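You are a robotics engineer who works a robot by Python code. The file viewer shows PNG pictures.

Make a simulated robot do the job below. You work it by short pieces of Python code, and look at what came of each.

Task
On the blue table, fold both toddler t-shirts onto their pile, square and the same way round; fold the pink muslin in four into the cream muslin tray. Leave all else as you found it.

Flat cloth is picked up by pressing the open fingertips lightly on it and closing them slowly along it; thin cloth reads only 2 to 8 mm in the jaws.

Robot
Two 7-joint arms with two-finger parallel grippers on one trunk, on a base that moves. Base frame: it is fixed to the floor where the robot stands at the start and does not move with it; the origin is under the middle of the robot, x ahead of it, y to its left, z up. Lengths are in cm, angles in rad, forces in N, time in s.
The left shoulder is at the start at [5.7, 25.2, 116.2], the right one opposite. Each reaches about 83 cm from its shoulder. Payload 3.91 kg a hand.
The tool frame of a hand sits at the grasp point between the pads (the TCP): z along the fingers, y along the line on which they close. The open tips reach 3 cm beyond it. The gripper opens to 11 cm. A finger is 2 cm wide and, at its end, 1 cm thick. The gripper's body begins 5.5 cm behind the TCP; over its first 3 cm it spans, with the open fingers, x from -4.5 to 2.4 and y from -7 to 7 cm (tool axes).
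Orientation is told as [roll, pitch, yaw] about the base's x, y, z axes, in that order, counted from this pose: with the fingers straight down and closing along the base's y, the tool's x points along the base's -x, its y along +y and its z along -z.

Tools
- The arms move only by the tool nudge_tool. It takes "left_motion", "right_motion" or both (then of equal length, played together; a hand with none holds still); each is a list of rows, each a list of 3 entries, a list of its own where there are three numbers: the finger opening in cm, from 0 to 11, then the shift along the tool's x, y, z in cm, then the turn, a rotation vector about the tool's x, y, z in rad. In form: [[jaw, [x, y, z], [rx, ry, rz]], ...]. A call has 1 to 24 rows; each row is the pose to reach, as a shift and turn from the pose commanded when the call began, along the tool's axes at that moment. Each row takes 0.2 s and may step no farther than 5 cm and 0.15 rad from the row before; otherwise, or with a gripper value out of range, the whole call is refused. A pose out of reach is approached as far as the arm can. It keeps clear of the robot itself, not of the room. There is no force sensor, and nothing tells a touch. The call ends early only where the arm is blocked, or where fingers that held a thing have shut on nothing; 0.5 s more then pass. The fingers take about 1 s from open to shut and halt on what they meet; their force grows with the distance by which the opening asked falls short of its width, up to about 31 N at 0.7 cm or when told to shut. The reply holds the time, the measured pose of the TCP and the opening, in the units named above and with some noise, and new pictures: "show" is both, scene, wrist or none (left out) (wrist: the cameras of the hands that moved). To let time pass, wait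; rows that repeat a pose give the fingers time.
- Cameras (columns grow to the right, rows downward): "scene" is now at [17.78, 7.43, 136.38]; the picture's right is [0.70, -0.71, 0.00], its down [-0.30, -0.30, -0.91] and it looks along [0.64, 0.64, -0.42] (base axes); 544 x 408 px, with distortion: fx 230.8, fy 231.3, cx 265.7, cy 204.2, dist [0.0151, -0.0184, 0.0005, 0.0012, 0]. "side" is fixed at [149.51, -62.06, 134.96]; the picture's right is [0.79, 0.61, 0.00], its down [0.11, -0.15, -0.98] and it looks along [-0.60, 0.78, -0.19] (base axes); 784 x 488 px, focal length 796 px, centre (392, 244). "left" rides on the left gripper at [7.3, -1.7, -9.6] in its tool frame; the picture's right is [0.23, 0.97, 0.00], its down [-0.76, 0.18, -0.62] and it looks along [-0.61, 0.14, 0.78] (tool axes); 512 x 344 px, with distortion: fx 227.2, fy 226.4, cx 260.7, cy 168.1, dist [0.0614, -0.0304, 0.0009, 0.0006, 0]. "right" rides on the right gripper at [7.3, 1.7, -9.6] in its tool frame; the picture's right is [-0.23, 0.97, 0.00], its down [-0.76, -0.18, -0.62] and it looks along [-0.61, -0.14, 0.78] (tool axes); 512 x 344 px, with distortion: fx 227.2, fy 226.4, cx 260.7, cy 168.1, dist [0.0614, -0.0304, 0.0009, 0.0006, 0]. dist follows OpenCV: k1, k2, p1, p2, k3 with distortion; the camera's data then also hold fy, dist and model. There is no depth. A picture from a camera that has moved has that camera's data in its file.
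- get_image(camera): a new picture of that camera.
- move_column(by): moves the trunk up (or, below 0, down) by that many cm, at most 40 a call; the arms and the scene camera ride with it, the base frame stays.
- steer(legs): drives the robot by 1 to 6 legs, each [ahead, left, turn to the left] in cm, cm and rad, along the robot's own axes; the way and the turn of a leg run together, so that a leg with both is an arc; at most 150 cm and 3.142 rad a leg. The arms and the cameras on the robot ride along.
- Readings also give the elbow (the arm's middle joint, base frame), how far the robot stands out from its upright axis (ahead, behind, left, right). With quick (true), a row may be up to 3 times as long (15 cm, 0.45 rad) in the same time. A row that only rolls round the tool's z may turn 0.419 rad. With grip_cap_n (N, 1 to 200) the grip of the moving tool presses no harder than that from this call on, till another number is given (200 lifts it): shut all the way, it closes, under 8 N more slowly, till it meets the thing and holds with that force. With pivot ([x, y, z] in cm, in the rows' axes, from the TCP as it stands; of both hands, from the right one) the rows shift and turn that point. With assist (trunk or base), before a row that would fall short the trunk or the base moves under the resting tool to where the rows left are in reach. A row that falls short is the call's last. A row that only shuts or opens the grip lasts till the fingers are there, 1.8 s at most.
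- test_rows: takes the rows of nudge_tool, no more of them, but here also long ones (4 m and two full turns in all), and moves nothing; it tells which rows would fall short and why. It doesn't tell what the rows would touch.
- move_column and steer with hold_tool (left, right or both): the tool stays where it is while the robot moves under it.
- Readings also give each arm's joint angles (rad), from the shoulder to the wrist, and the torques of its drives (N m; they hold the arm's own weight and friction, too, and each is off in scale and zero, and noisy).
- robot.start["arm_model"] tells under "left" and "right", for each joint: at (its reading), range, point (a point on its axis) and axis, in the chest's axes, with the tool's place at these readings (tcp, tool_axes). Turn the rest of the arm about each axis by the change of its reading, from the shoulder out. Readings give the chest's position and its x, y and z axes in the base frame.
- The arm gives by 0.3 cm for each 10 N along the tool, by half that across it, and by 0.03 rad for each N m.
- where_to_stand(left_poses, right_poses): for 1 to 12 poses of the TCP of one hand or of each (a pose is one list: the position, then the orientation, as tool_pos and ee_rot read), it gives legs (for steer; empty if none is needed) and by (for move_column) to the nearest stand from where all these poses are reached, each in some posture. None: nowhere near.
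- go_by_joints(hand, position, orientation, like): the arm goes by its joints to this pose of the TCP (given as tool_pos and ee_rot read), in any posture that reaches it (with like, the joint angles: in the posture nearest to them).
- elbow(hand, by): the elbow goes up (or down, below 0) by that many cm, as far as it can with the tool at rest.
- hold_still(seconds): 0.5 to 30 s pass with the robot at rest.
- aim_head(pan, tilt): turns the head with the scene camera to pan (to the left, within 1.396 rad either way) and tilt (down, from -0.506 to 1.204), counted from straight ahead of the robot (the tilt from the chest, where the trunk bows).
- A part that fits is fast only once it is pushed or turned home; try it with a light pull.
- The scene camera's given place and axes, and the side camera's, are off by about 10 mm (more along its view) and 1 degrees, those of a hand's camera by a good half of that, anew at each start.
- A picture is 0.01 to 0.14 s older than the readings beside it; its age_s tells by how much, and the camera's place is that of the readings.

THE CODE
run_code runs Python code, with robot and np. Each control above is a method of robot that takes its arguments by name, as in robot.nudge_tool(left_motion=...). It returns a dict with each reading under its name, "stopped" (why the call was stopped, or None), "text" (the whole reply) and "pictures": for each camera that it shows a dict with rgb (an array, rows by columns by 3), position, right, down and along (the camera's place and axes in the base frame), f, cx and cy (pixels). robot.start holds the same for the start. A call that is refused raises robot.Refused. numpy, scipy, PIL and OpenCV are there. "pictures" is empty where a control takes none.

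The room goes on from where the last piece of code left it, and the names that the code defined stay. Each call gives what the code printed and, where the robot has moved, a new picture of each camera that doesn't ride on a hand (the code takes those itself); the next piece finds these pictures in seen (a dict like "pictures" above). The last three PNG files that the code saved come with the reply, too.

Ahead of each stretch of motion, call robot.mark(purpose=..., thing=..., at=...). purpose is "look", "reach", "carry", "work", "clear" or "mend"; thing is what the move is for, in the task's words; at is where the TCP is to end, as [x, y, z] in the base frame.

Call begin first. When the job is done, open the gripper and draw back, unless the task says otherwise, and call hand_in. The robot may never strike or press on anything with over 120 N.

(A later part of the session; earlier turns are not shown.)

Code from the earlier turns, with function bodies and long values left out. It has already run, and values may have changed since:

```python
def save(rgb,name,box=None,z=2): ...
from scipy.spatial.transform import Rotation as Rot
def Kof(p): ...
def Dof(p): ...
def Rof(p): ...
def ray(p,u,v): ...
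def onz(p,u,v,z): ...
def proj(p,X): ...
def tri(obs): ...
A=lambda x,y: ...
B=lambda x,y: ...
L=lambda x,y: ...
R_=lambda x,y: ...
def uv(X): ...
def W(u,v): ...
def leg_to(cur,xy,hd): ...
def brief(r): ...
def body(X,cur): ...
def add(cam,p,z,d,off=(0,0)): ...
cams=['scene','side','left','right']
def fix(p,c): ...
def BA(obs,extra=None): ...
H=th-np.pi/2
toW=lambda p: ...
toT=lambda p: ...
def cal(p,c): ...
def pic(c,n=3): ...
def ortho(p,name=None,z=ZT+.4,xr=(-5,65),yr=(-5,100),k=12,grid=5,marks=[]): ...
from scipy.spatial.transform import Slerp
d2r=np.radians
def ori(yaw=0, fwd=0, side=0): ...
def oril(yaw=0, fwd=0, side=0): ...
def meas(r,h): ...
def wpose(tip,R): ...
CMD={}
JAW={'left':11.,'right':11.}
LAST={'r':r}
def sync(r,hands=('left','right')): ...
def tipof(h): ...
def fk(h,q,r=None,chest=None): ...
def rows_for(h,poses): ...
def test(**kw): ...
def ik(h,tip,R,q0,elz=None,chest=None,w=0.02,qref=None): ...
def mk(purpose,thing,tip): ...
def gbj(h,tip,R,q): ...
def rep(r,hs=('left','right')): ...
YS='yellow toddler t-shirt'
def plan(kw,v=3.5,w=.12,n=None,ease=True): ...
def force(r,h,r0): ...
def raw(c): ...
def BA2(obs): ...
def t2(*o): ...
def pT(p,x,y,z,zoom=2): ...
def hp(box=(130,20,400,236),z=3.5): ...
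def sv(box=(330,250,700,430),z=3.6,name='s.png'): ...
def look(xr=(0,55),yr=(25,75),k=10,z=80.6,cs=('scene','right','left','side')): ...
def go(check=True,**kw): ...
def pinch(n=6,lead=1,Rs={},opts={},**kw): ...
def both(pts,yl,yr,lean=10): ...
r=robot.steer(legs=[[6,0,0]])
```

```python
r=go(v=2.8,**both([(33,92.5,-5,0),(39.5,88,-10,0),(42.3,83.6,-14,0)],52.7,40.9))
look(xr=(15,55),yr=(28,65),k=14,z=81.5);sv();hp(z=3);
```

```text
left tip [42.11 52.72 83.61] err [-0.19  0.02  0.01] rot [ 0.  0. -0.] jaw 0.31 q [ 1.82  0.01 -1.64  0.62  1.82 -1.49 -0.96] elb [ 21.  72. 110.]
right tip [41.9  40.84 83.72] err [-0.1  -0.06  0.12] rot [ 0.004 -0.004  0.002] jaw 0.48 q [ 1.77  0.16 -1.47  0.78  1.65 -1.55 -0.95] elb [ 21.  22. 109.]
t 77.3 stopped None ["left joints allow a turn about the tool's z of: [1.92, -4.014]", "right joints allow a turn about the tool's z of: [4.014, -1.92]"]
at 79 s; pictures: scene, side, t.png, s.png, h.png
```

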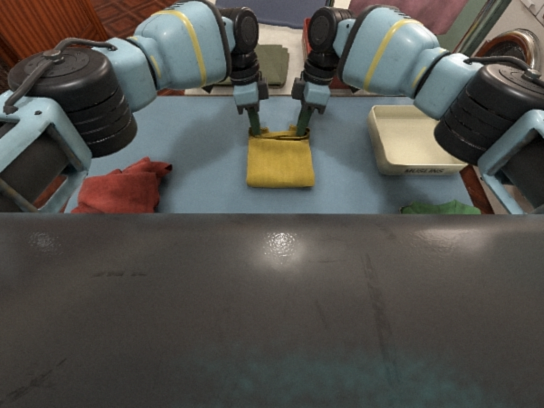

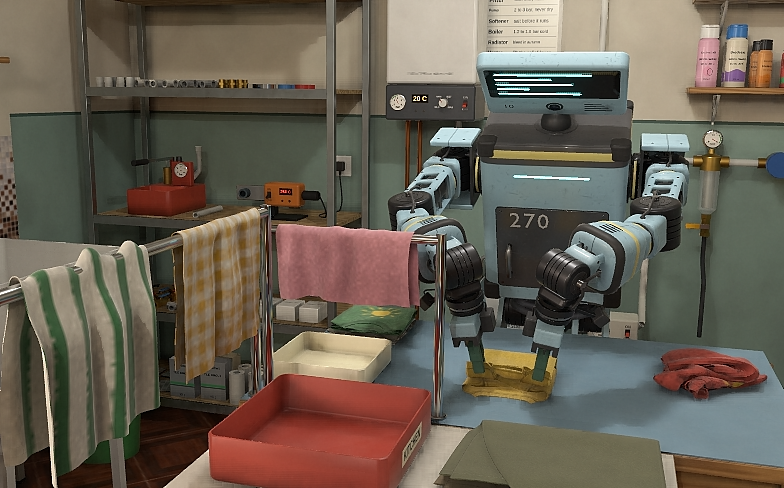

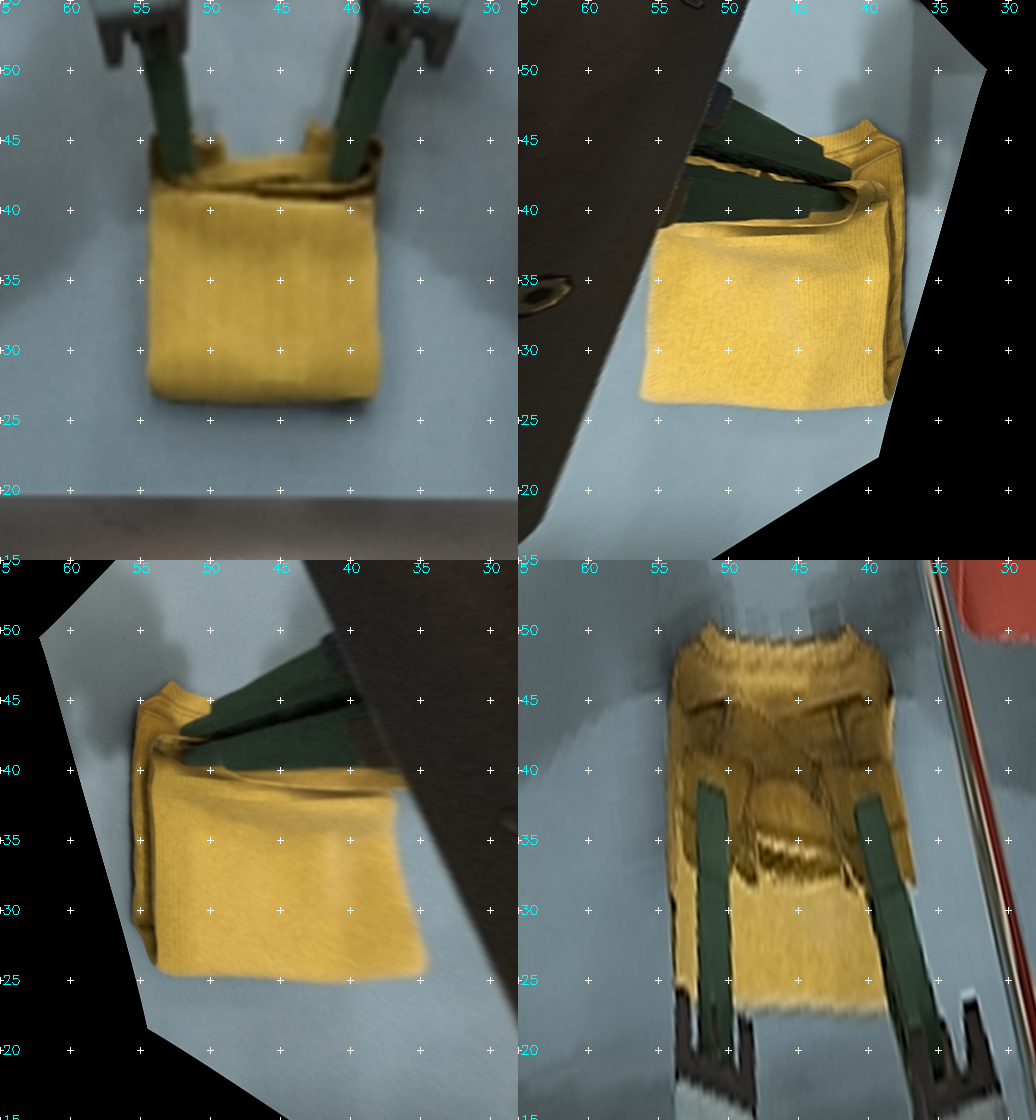

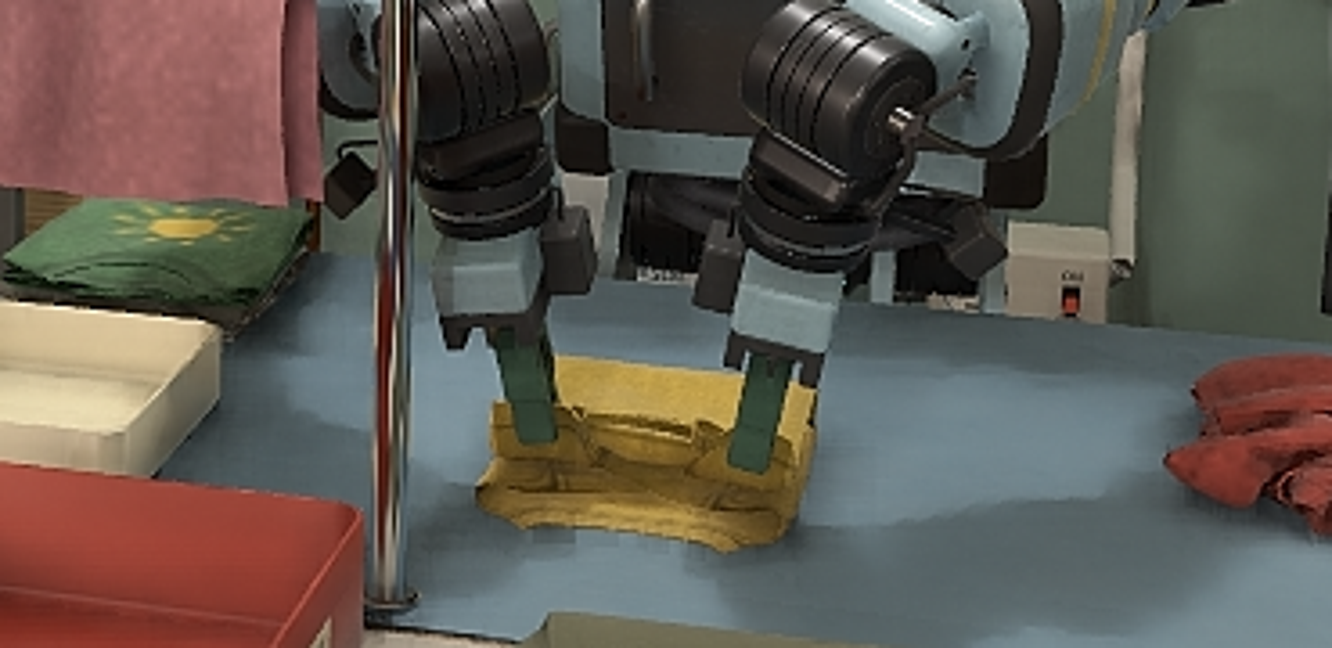

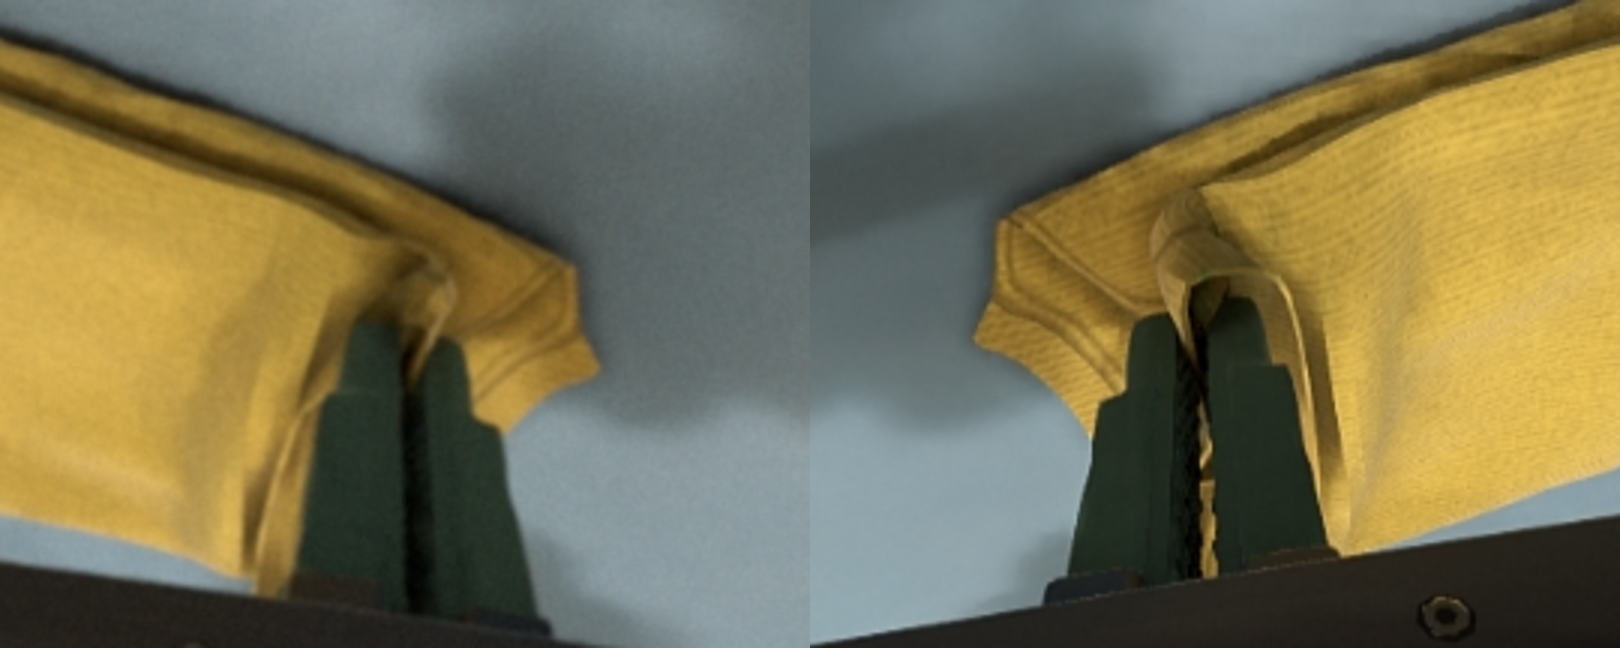

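```python
mk('clear',YS,(45,52.7,88))
r=go(n=[1,2,3,2,2],ease=False,**both([(42.3,83.1,-12,0),(43.2,83.2,-8,1.8),(46.8,83.1,6,1.8),(47.3,85.5,10,1.8),(45,88,12,1.8)],52.7,40.9))
look(xr=(15,55),yr=(28,65),k=14,z=81.5);sv();hp((0,0,512,260),1.6);
```

```text
left tip [44.85 52.76 88.04] err [-0.15  0.06  0.04] rot [ 0.003  0.001 -0.   ] jaw 1.85 q [ 1.98  0.26 -1.77  1.25  1.54 -1.12 -0.57] elb [ 21.  80. 115.]
right tip [44.65 40.86 88.01] err [-0.05 -0.04  0.01] rot [ 0.002  0.002 -0.002] jaw 1.85 q [ 1.84  0.39 -1.53  1.33  1.37 -1.25 -0.64] elb [ 20.  14. 111.]
t 82.0 stopped None ["left joints allow a turn about the tool's z of: [2.443, -3.491]", "right joints allow a turn about the tool's z of: [3.665, -2.269]"]
at 82 s; pictures: scene, side, t.png, s.png, h.png
```

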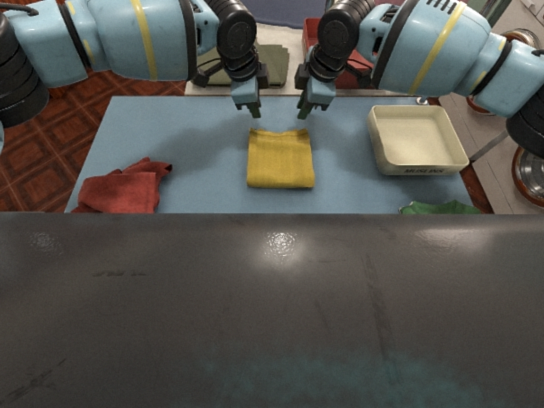

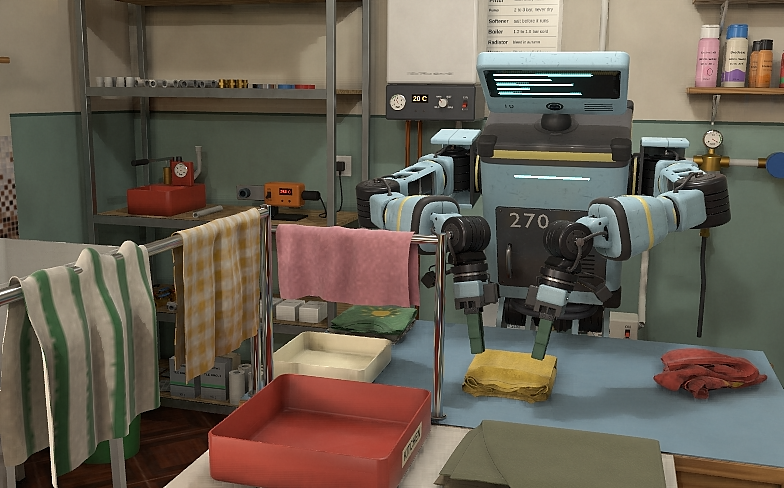

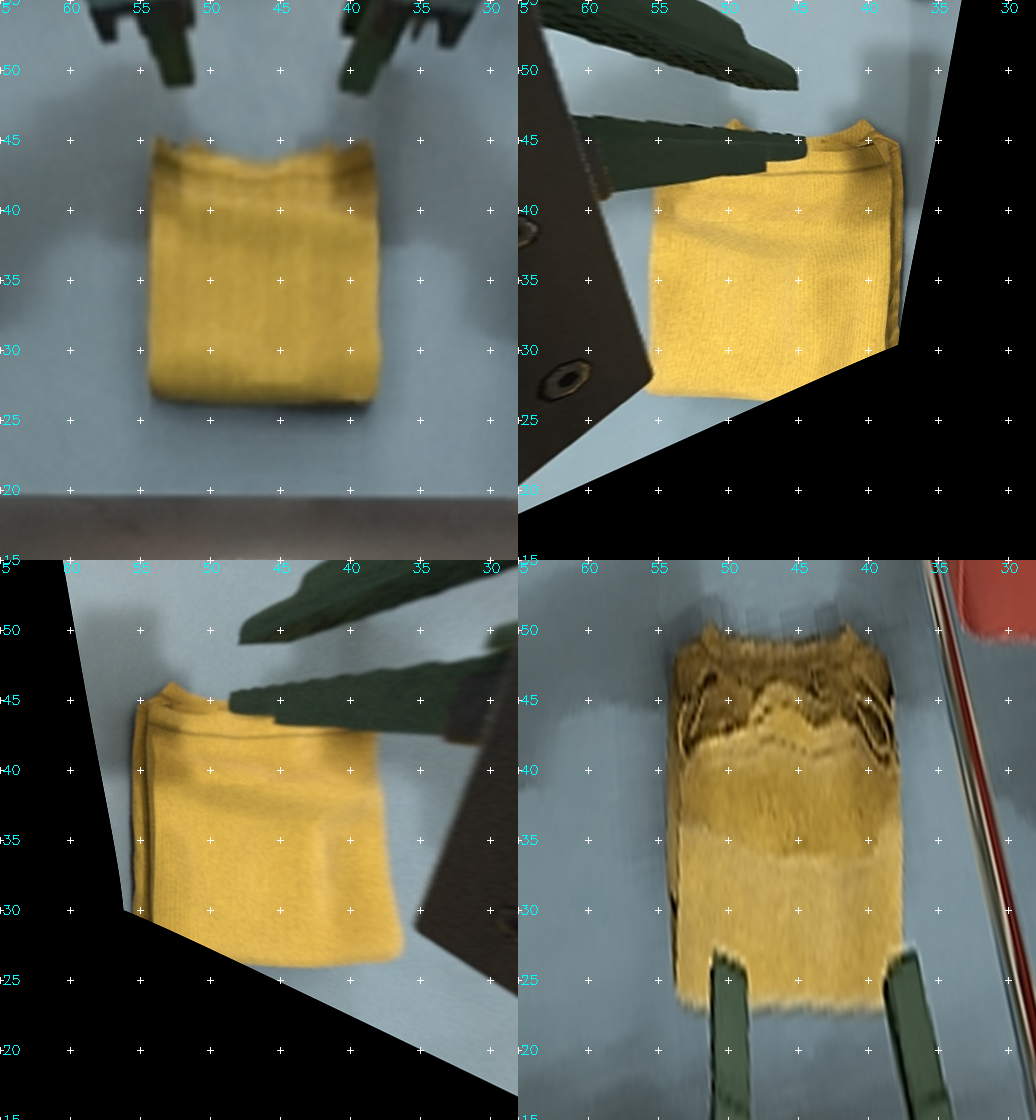

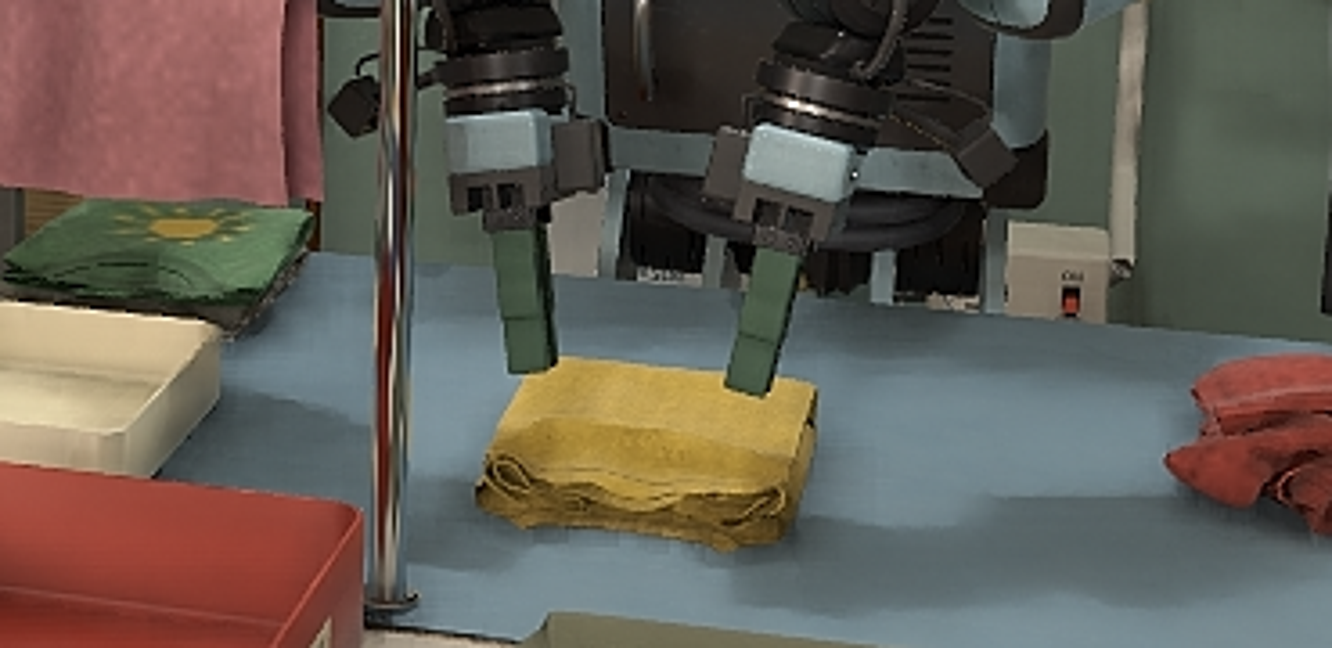

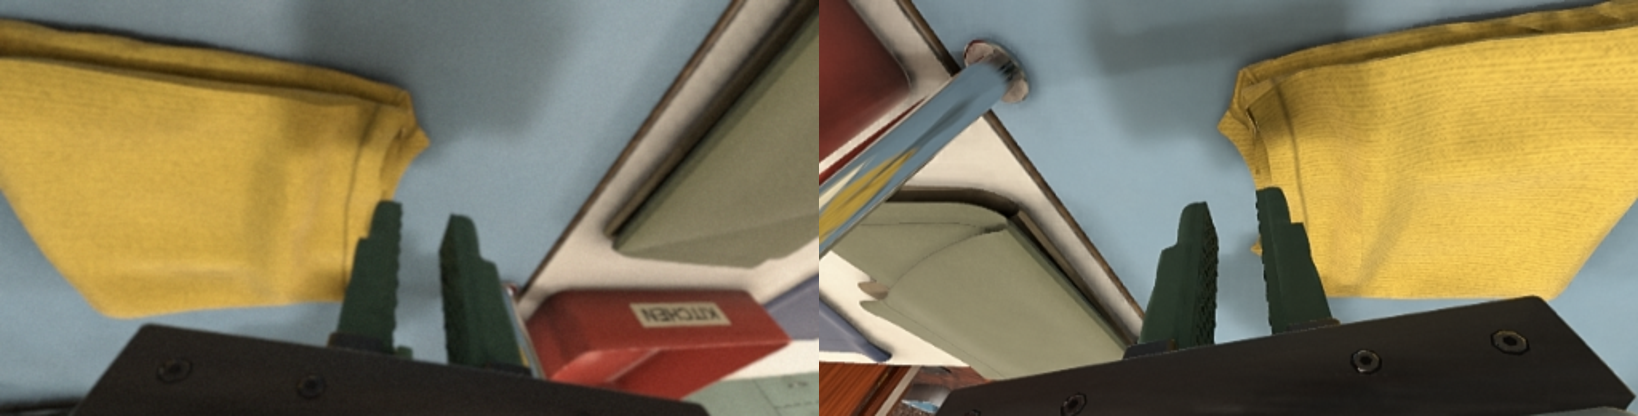

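```python
q=np.array(r['right_joint angles'])
for ch in ([0,0,0],[-10,0,0],[-8,10,0],[-12,8,0],[-6,16,0],[-15,0,0]):
    qq=q.copy();out=[]
    for tip,R in (((27,46,84),oril(90,0,-8)),((27,40,105),oril(60)),((24,25,107),oril(0)),((22,13,106),oril(-60)),((22,11.4,104),oril(-90)),((14,11.4,98),oril(-90,0,15)),((5,11.4,87),oril(-90,0,35))):
        for k in range(1): qq,e,pts=ik('right',tip,R,qq,chest=np.array(ch,float),qref=[1.3,.7,-1.2,1.8,1.2,-1.3,qq[6]])
        out.append((qq.round(2),round(e,1),pts[3].round(0)))
    print(ch);[print('  ',o) for o in out[-3:]]
```

```text
[0, 0, 0]
   (array([ 1.7 ,  1.27, -0.91,  2.09,  1.69, -1.94,  2.37]), np.float64(0.0), array([  0.,  -7., 114.]))
   (array([ 1.56,  1.76, -1.04,  2.51,  1.51, -1.38,  2.41]), np.float64(1.8), array([-15.,  -9., 119.]))
   (array([ 1.58,  2.33, -2.09,  2.51,  0.25, -0.63,  2.59]), np.float64(14.9), array([-32.,  -2., 123.]))
[-10, 0, 0]
   (array([ 1.78,  1.01, -0.98,  1.7 ,  1.51, -1.99,  2.21]), np.float64(0.0), array([ -2.,  -3., 114.]))
   (array([ 1.52,  1.42, -0.95,  2.26,  1.42, -1.54,  2.37]), np.float64(0.0), array([-15.,  -9., 114.]))
   (array([ 1.33,  1.82, -1.56,  2.51,  0.4 , -0.85,  2.87]), np.float64(5.7), array([-26.,  -9., 120.]))
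[-8, 10, 0]
   (array([ 1.73,  1.19, -0.93,  1.61,  1.48, -1.97,  1.94]), np.float64(0.0), array([ -6.,   4., 114.]))
   (array([ 1.53,  1.69, -1.04,  2.13,  1.54, -1.36,  2.03]), np.float64(0.0), array([-21.,   1., 118.]))
   (array([ 1.56,  2.08, -1.76,  2.43,  0.77, -0.52,  2.34]), np.float64(0.0), array([-33.,   4., 121.]))
[-12, 8, 0]
   (array([ 1.79,  1.06, -0.96,  1.48,  1.42, -1.98,  1.93]), np.float64(0.0), array([ -6.,   4., 114.]))
   (array([ 1.51,  1.52, -0.97,  2.05,  1.47, -1.45,  2.09]), np.float64(0.0), array([-20.,  -1., 116.]))
   (array([ 1.47,  1.93, -1.63,  2.41,  0.71, -0.61,  2.51]), np.float64(0.0), array([-32.,  -0., 120.]))
[-6, 16, 0]
   (array([ 1.7 ,  1.29, -0.9 ,  1.54,  1.47, -1.96,  1.77]), np.float64(0.0), array([ -7.,   9., 115.]))
   (array([ 1.56,  1.81, -1.12,  2.03,  1.61, -1.29,  1.81]), np.float64(0.0), array([-22.,   7., 120.]))
   (array([ 1.49,  2.16, -1.74,  2.27,  1.15, -0.35,  1.91]), np.float64(0.0), array([-32.,  11., 123.]))
[-15, 0, 0]
   (array([ 1.83,  0.88, -1.01,  1.47,  1.41, -1.99,  2.09]), np.float64(0.0), array([ -4.,  -0., 114.]))
   (array([ 1.54,  1.28, -0.95,  2.08,  1.37, -1.6 ,  2.31]), np.float64(0.0), array([-15.,  -7., 113.]))
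   (array([ 1.27,  1.68, -1.38,  2.51,  0.55, -0.9 ,  2.8 ]), np.float64(0.0), array([-27.,  -9., 117.]))
at 82 s; pictures: none, as the robot has not moved
```

```python
mk('reach',YS,(28,46.2,80.6))
r=go(right=[((34,43,89),oril(90,5,-8),4),((28.3,46.2,86),oril(90,0,-8),5.2),((28.1,46.2,83.6),oril(90,0,-8),5.2)],left=[((36,66,95),oril(-70,5,5),2.5),((27,77,98),oril(-40,0),3),((23,82,99),oril(-25,0),3)])
hp((0,0,512,300),1.6);look(xr=(15,50),yr=(33,60),k=20,z=81.5,cs=('right',));
```

```text
right tip [28.04 46.19 83.66] err [-0.06 -0.01  0.06] rot [ 0.002 -0.003 -0.   ] jaw 5.18 q [ 1.82  0.33 -1.69  1.81  1.22 -1.43 -0.05] elb [ 20.  16. 110.]
left tip [22.87 82.03 99.02] err [-0.13  0.03  0.02] rot [-0.    -0.005 -0.002] jaw 2.83 q [ 2.33  1.23 -1.79  2.16  1.71 -1.58  0.49] elb [  2. 105. 120.]
t 85.1 stopped None ["left joints allow a turn about the tool's z of: [3.491, -2.443]", "right joints allow a turn about the tool's z of: [3.491, -2.967]"]
at 85 s; pictures: scene, side, h.png, t.png
```

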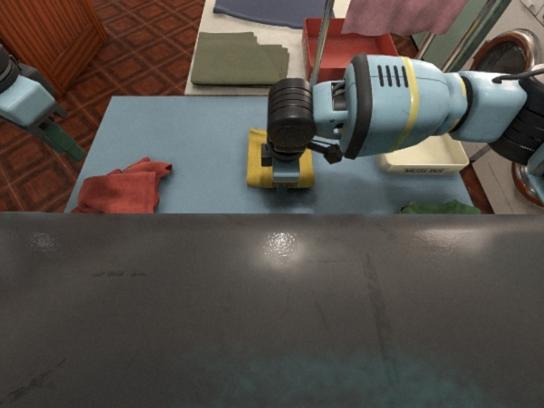

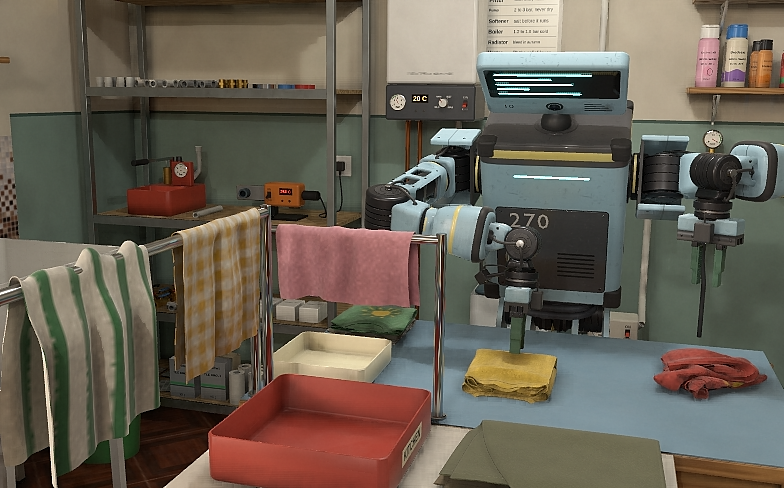

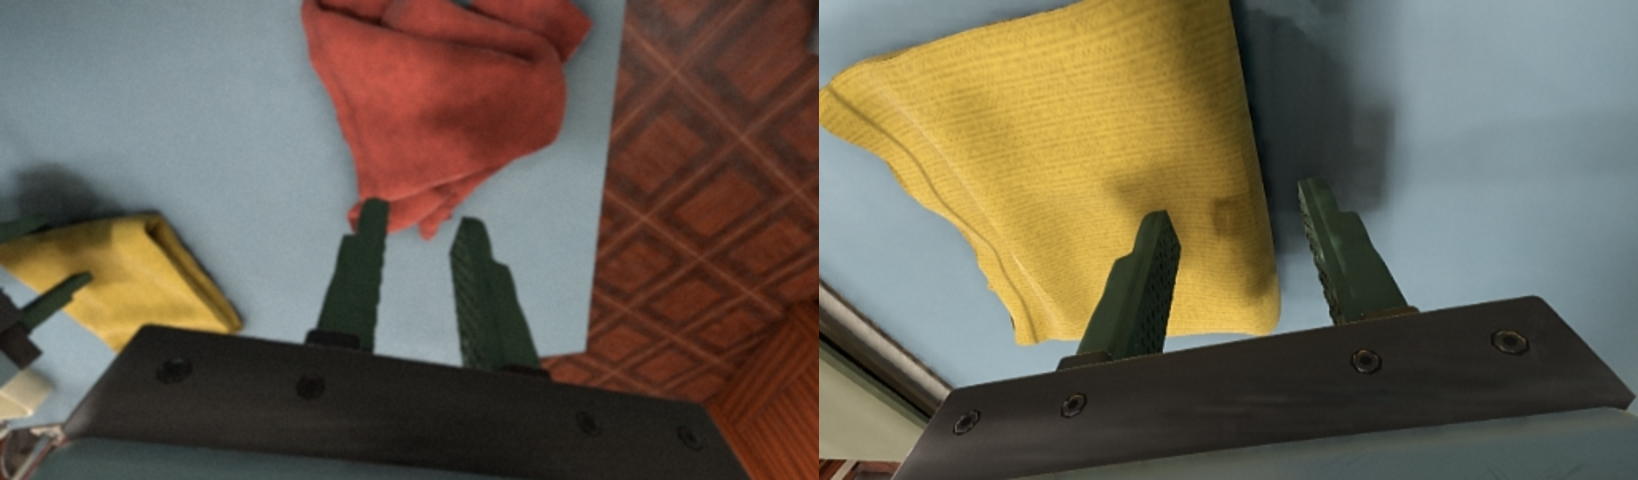

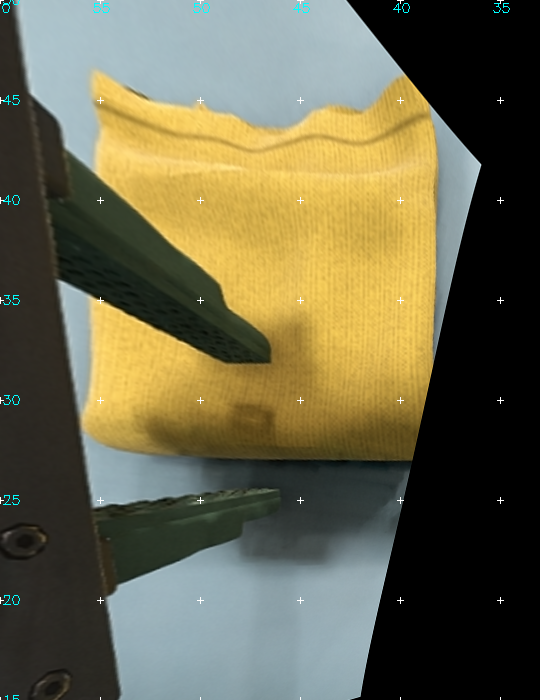

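```python
r=go(right=[((29,46.4,82.5),oril(90,0,-8),5.2),((29,46.4,80.35),oril(90,0,-8),5.2)],n=[2,3])
mk('work',YS,(30.8,46.4,80.4))
z0=meas(r,'right')[0][2]-3*np.cos(d2r(8));print(z0)
r=pinch(n=8,right=(30.7,46.4,z0-.1))
hp((0,0,512,300),1.6);sv();
```

```text
right tip [28.93 46.41 80.56] err [-0.07  0.01  0.21] rot [ 0.    -0.005  0.002] jaw 5.18 q [ 1.76  0.3  -1.72  1.74  1.17 -1.38 -0.08] elb [ 20.  17. 108.]
t 86.4 stopped None ["right joints allow a turn about the tool's z of: [3.665, -2.967]"]
80.55919579377529
right tip [30.58 46.46 80.79] err [-0.12  0.06  0.33] rot [ 0.004 -0.003 -0.   ] jaw 0.81 q [ 1.77  0.3  -1.7   1.68  1.19 -1.38 -0.13] elb [ 20.  17. 108.]
t 88.4 stopped None ["right joints allow a turn about the tool's z of: [3.84, -2.967]"]
at 88 s; pictures: scene, side, h.png, s.png
```

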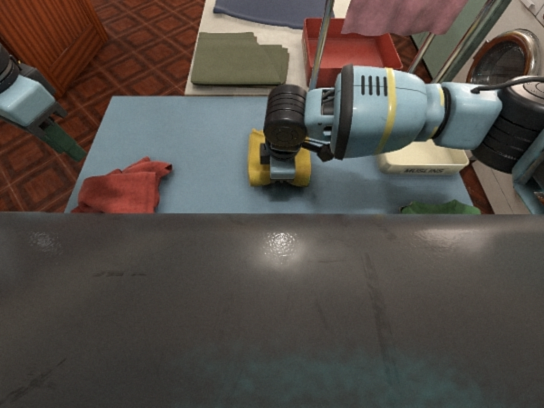

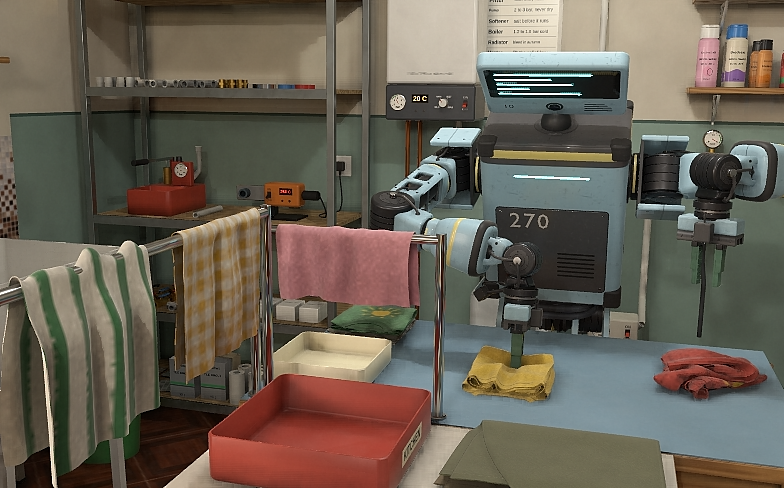

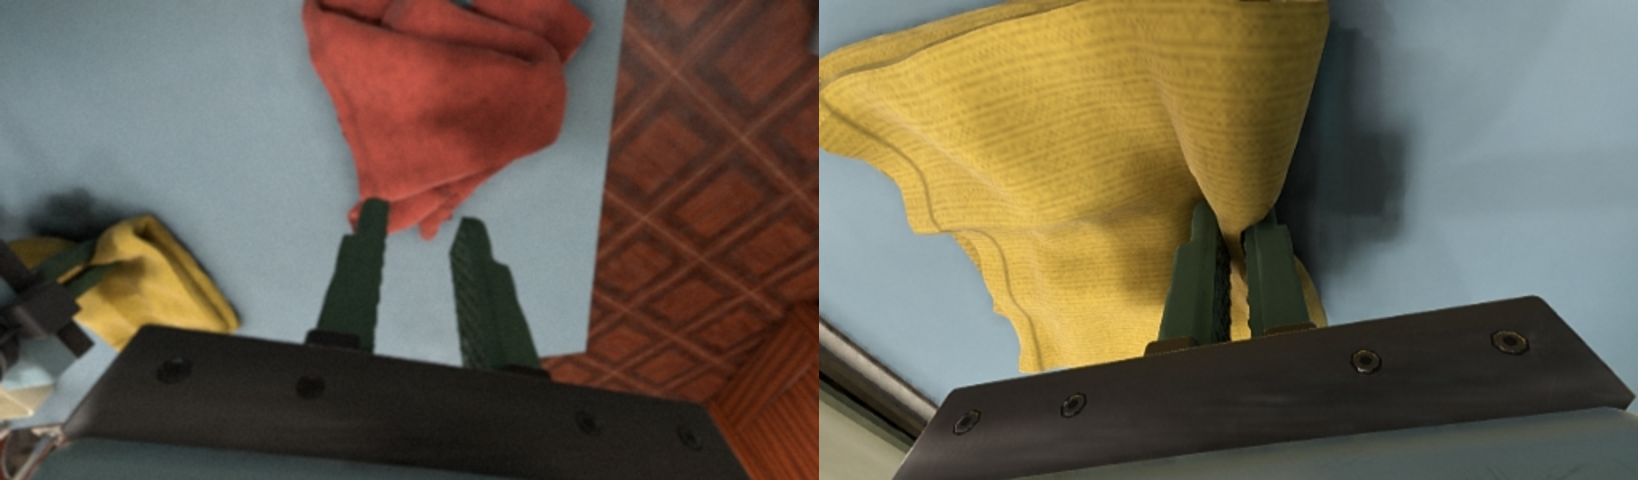

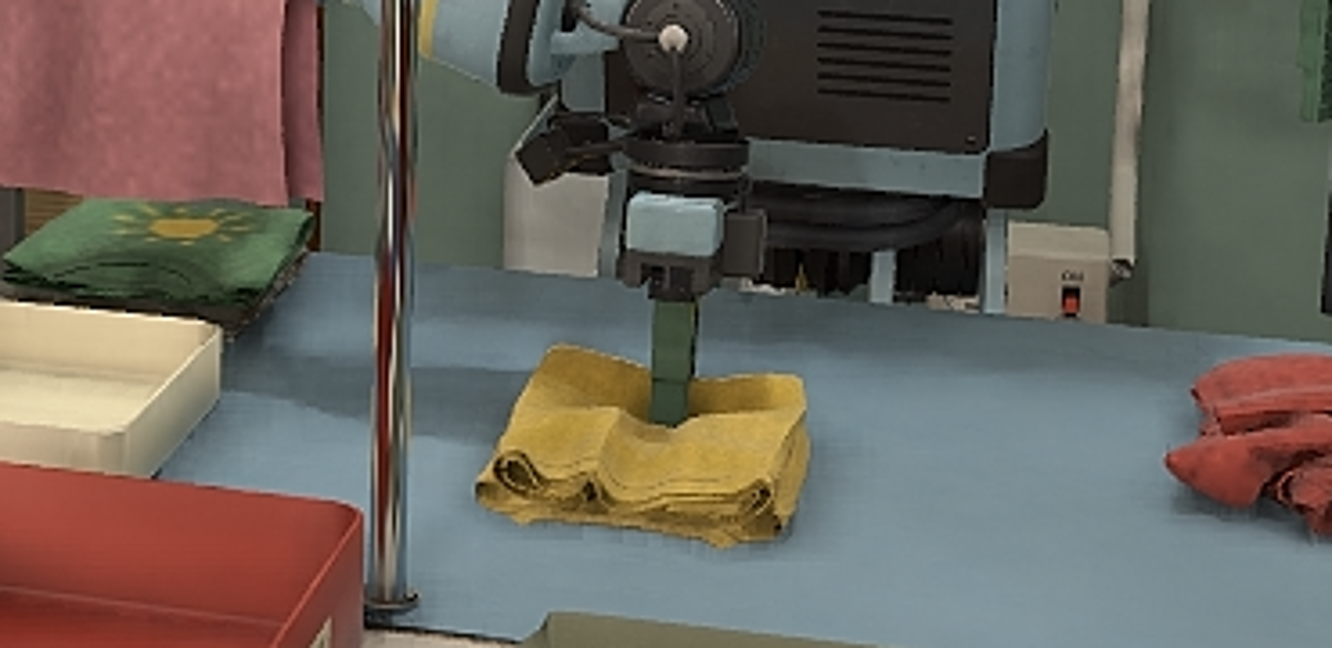

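```python
mk('carry',YS,(5.5,11.4,86))
r=go(v=2.6,right=[((31.5,46.4,85),oril(90,0,-4),0),((35,46.4,93),oril(90,0,0),0),((37,46.4,99.5),oril(90,0,0),0),((36,45,103.5),oril(80,0,0),0)])
hp((0,0,512,300),1.6);sv((380,180,640,420),4);
```

```text
right tip [ 35.88  45.   103.57] err [-0.12 -0.    0.07] rot [ 0.005 -0.003  0.002] jaw 0.78 q [ 2.11  0.25 -1.45  1.4   1.66 -1.73 -0.25] elb [ 21.  18. 120.]
t 91.1 stopped None ["right joints allow a turn about the tool's z of: [3.316, -2.618]"]
at 92 s; pictures: scene, side, h.png, s.png
```

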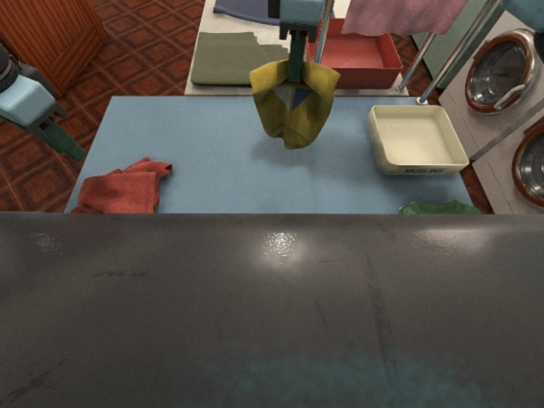

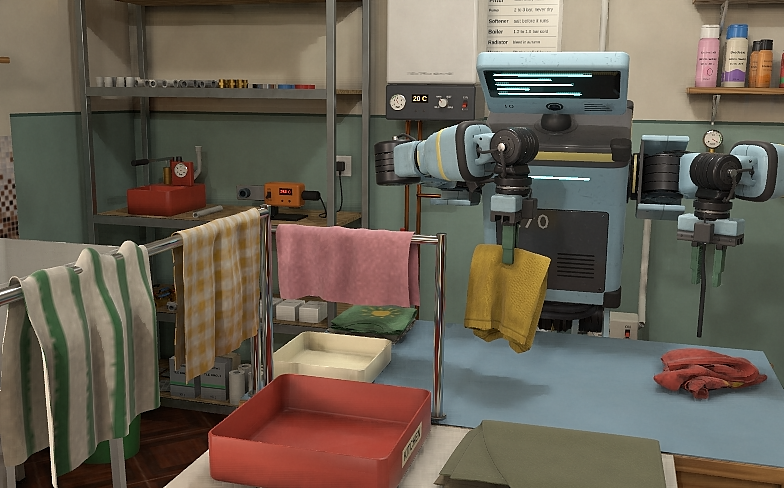

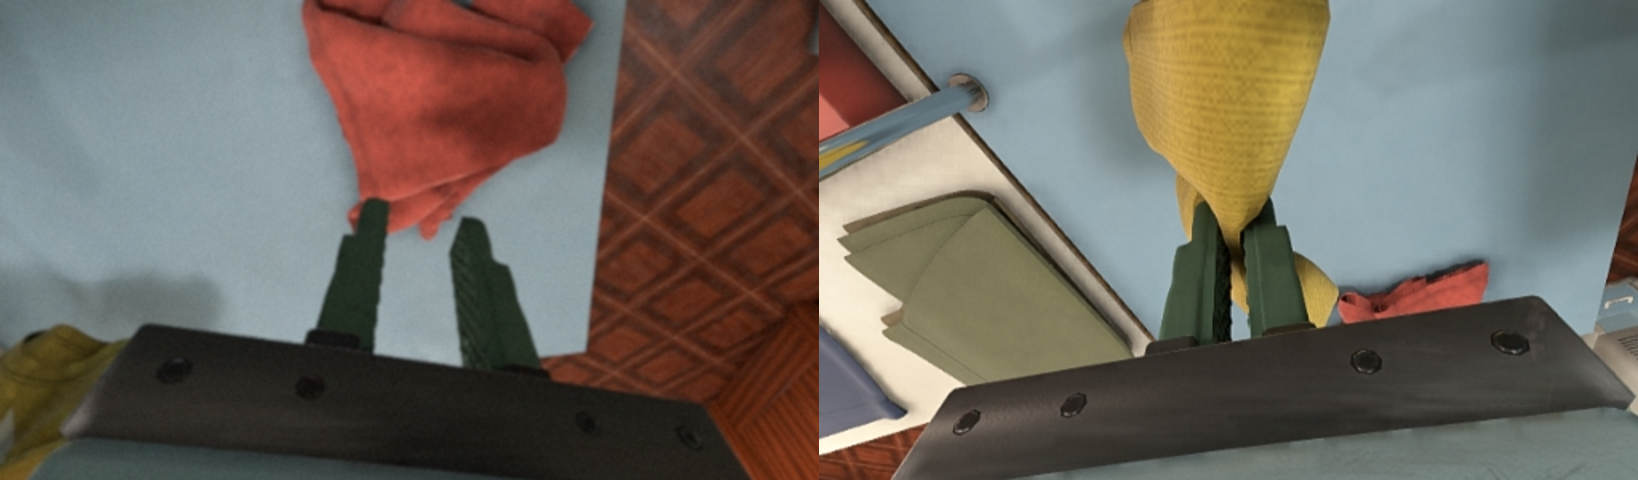

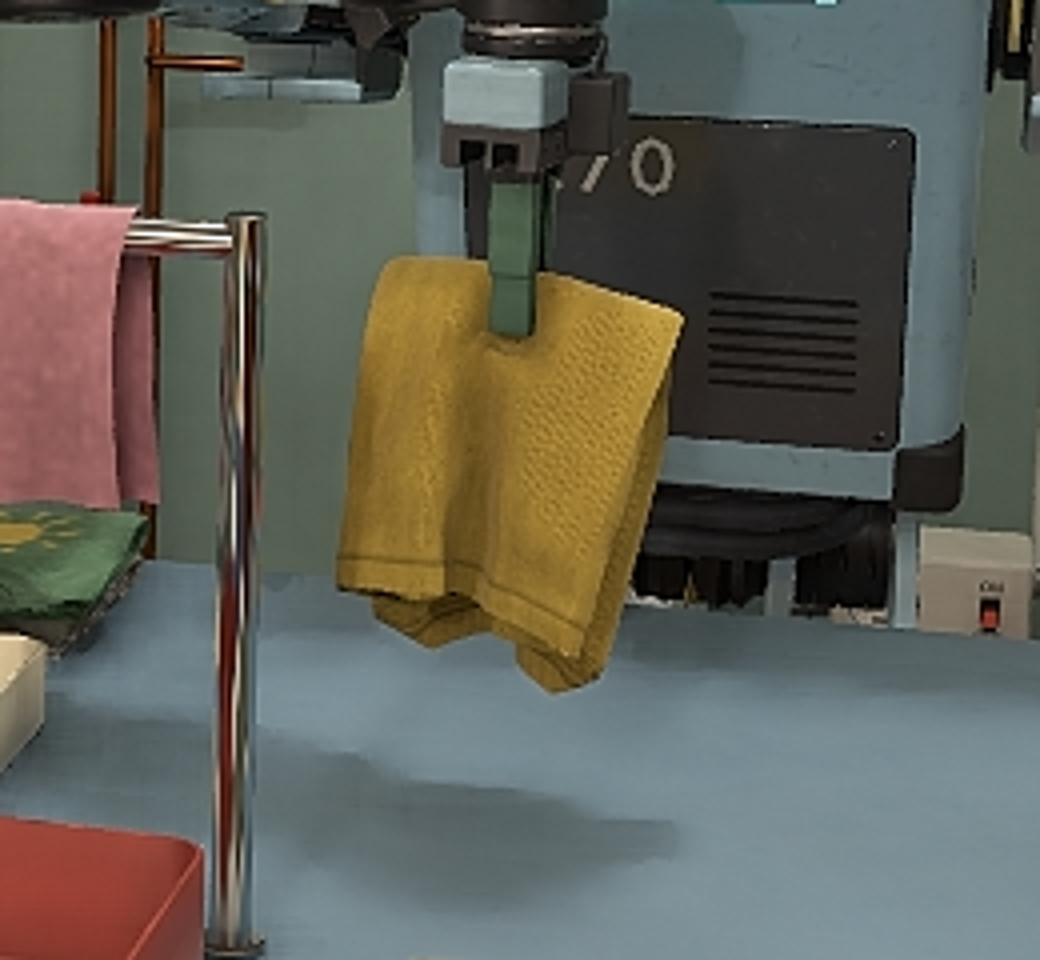

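```python
r=robot.steer(legs=[[-11,8,0]]);sync(r);rep(r);print(toT(np.r_[r['robot x, y, heading'][:2],0]),r['robot x, y, heading'][2]-H)
print(oril(-90,0,20)[:,2])
r=go(v=3,w=.13,right=[((24,38,104),oril(20),0),((22,22,104),oril(-45,0,8),0),((20,12,103.5),oril(-90,0,18),0)])
hp((0,0,512,300),1.6);sv((280,180,540,420),4);
```

```text
left tip [11.96 89.68 99.05] err [0. 0. 0.] rot [0. 0. 0.] jaw 2.83 q [ 2.33  1.23 -1.79  2.16  1.71 -1.58  0.48] elb [ -9. 113. 120.]
right tip [ 24.86  52.62 103.54] err [0. 0. 0.] rot [0. 0. 0.] jaw 0.78 q [ 2.11  0.25 -1.45  1.4   1.66 -1.73 -0.25] elb [ 10.  26. 120.]
t 95.0 stopped None []
[-28.892  56.974   0.   ] -0.010412096399838866
[ 0.342  0.    -0.94 ]
right tip [ 19.96  12.   103.53] err [-0.04  0.    0.03] rot [-0.004  0.    -0.001] jaw 0.7 q [ 2.03  1.38 -1.36  1.9   1.5  -1.52  2.08] elb [-14.  -0. 117.]
t 100.9 stopped None ["right joints allow a turn about the tool's z of: [0.873, -5.061]"]
at 102 s; pictures: scene, side, h.png, s.png
```

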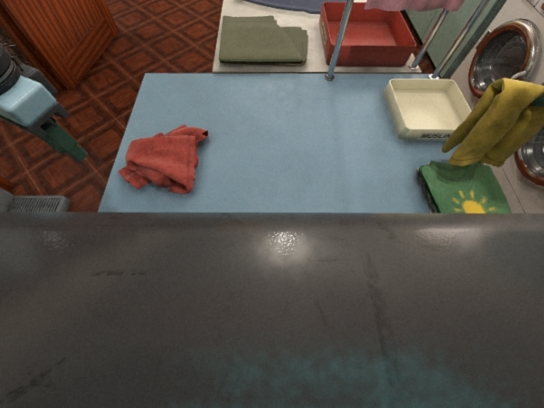

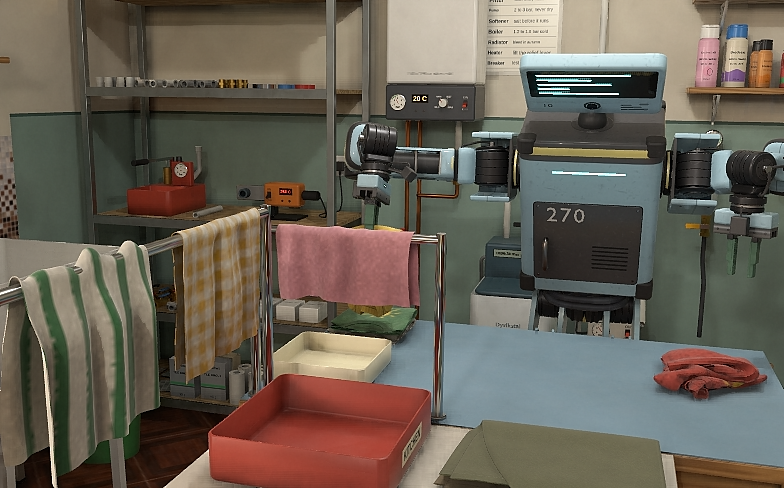

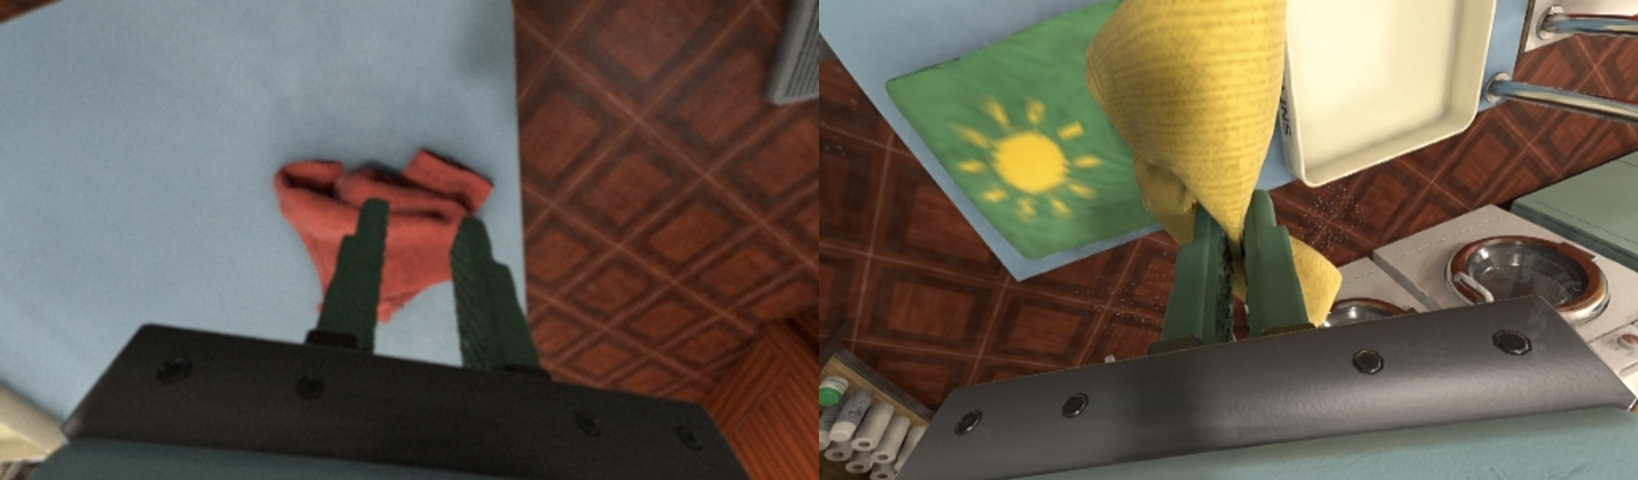

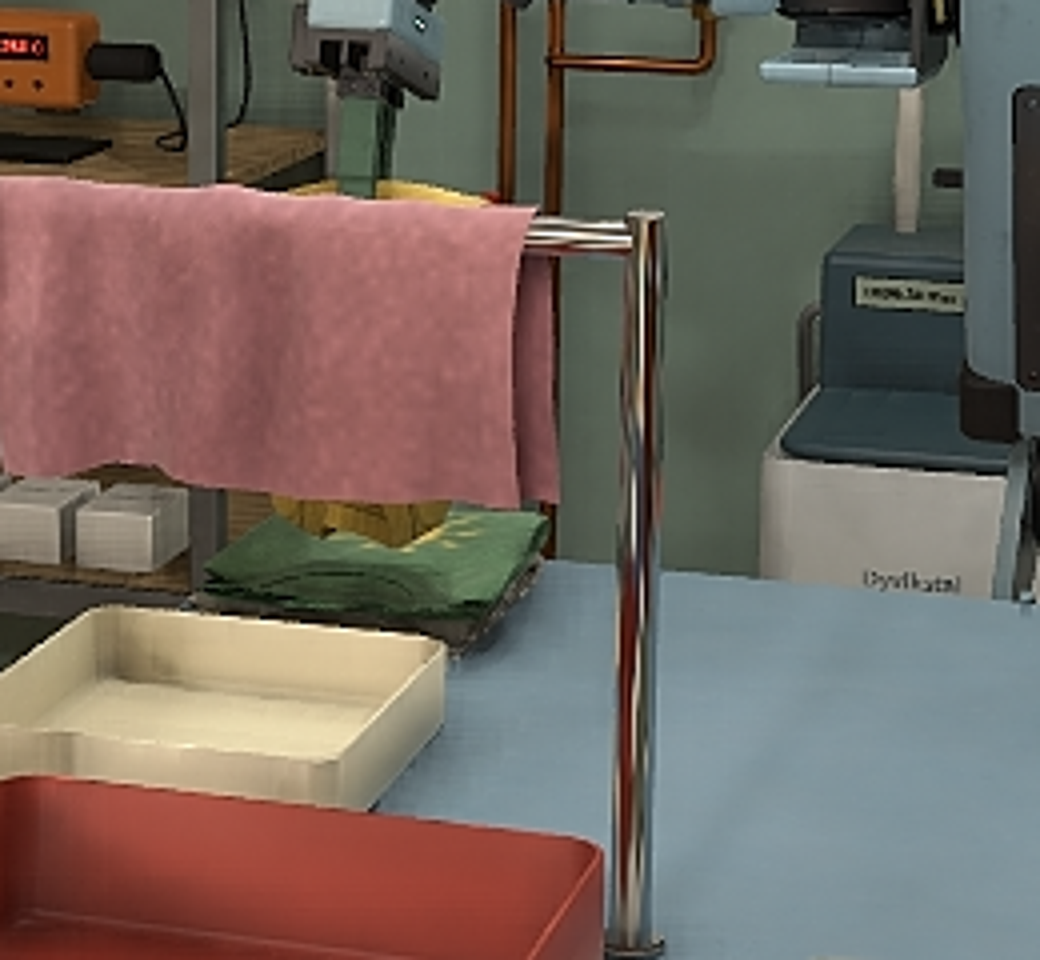

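```python
P={c:pic(c,4) for c in cams}
save(255*(P['scene']['rgb']/255)**.7,'a.png',(404,65,544,225),6);save(255*(P['side']['rgb']/255)**.7,'b.png',(320,285,430,350),10)
ortho(P['right'],'c.png',z=83.5,xr=(-3,35),yr=(-3,28),k=20);
```

```text
at 102 s; pictures: a.png, b.png, c.png
```

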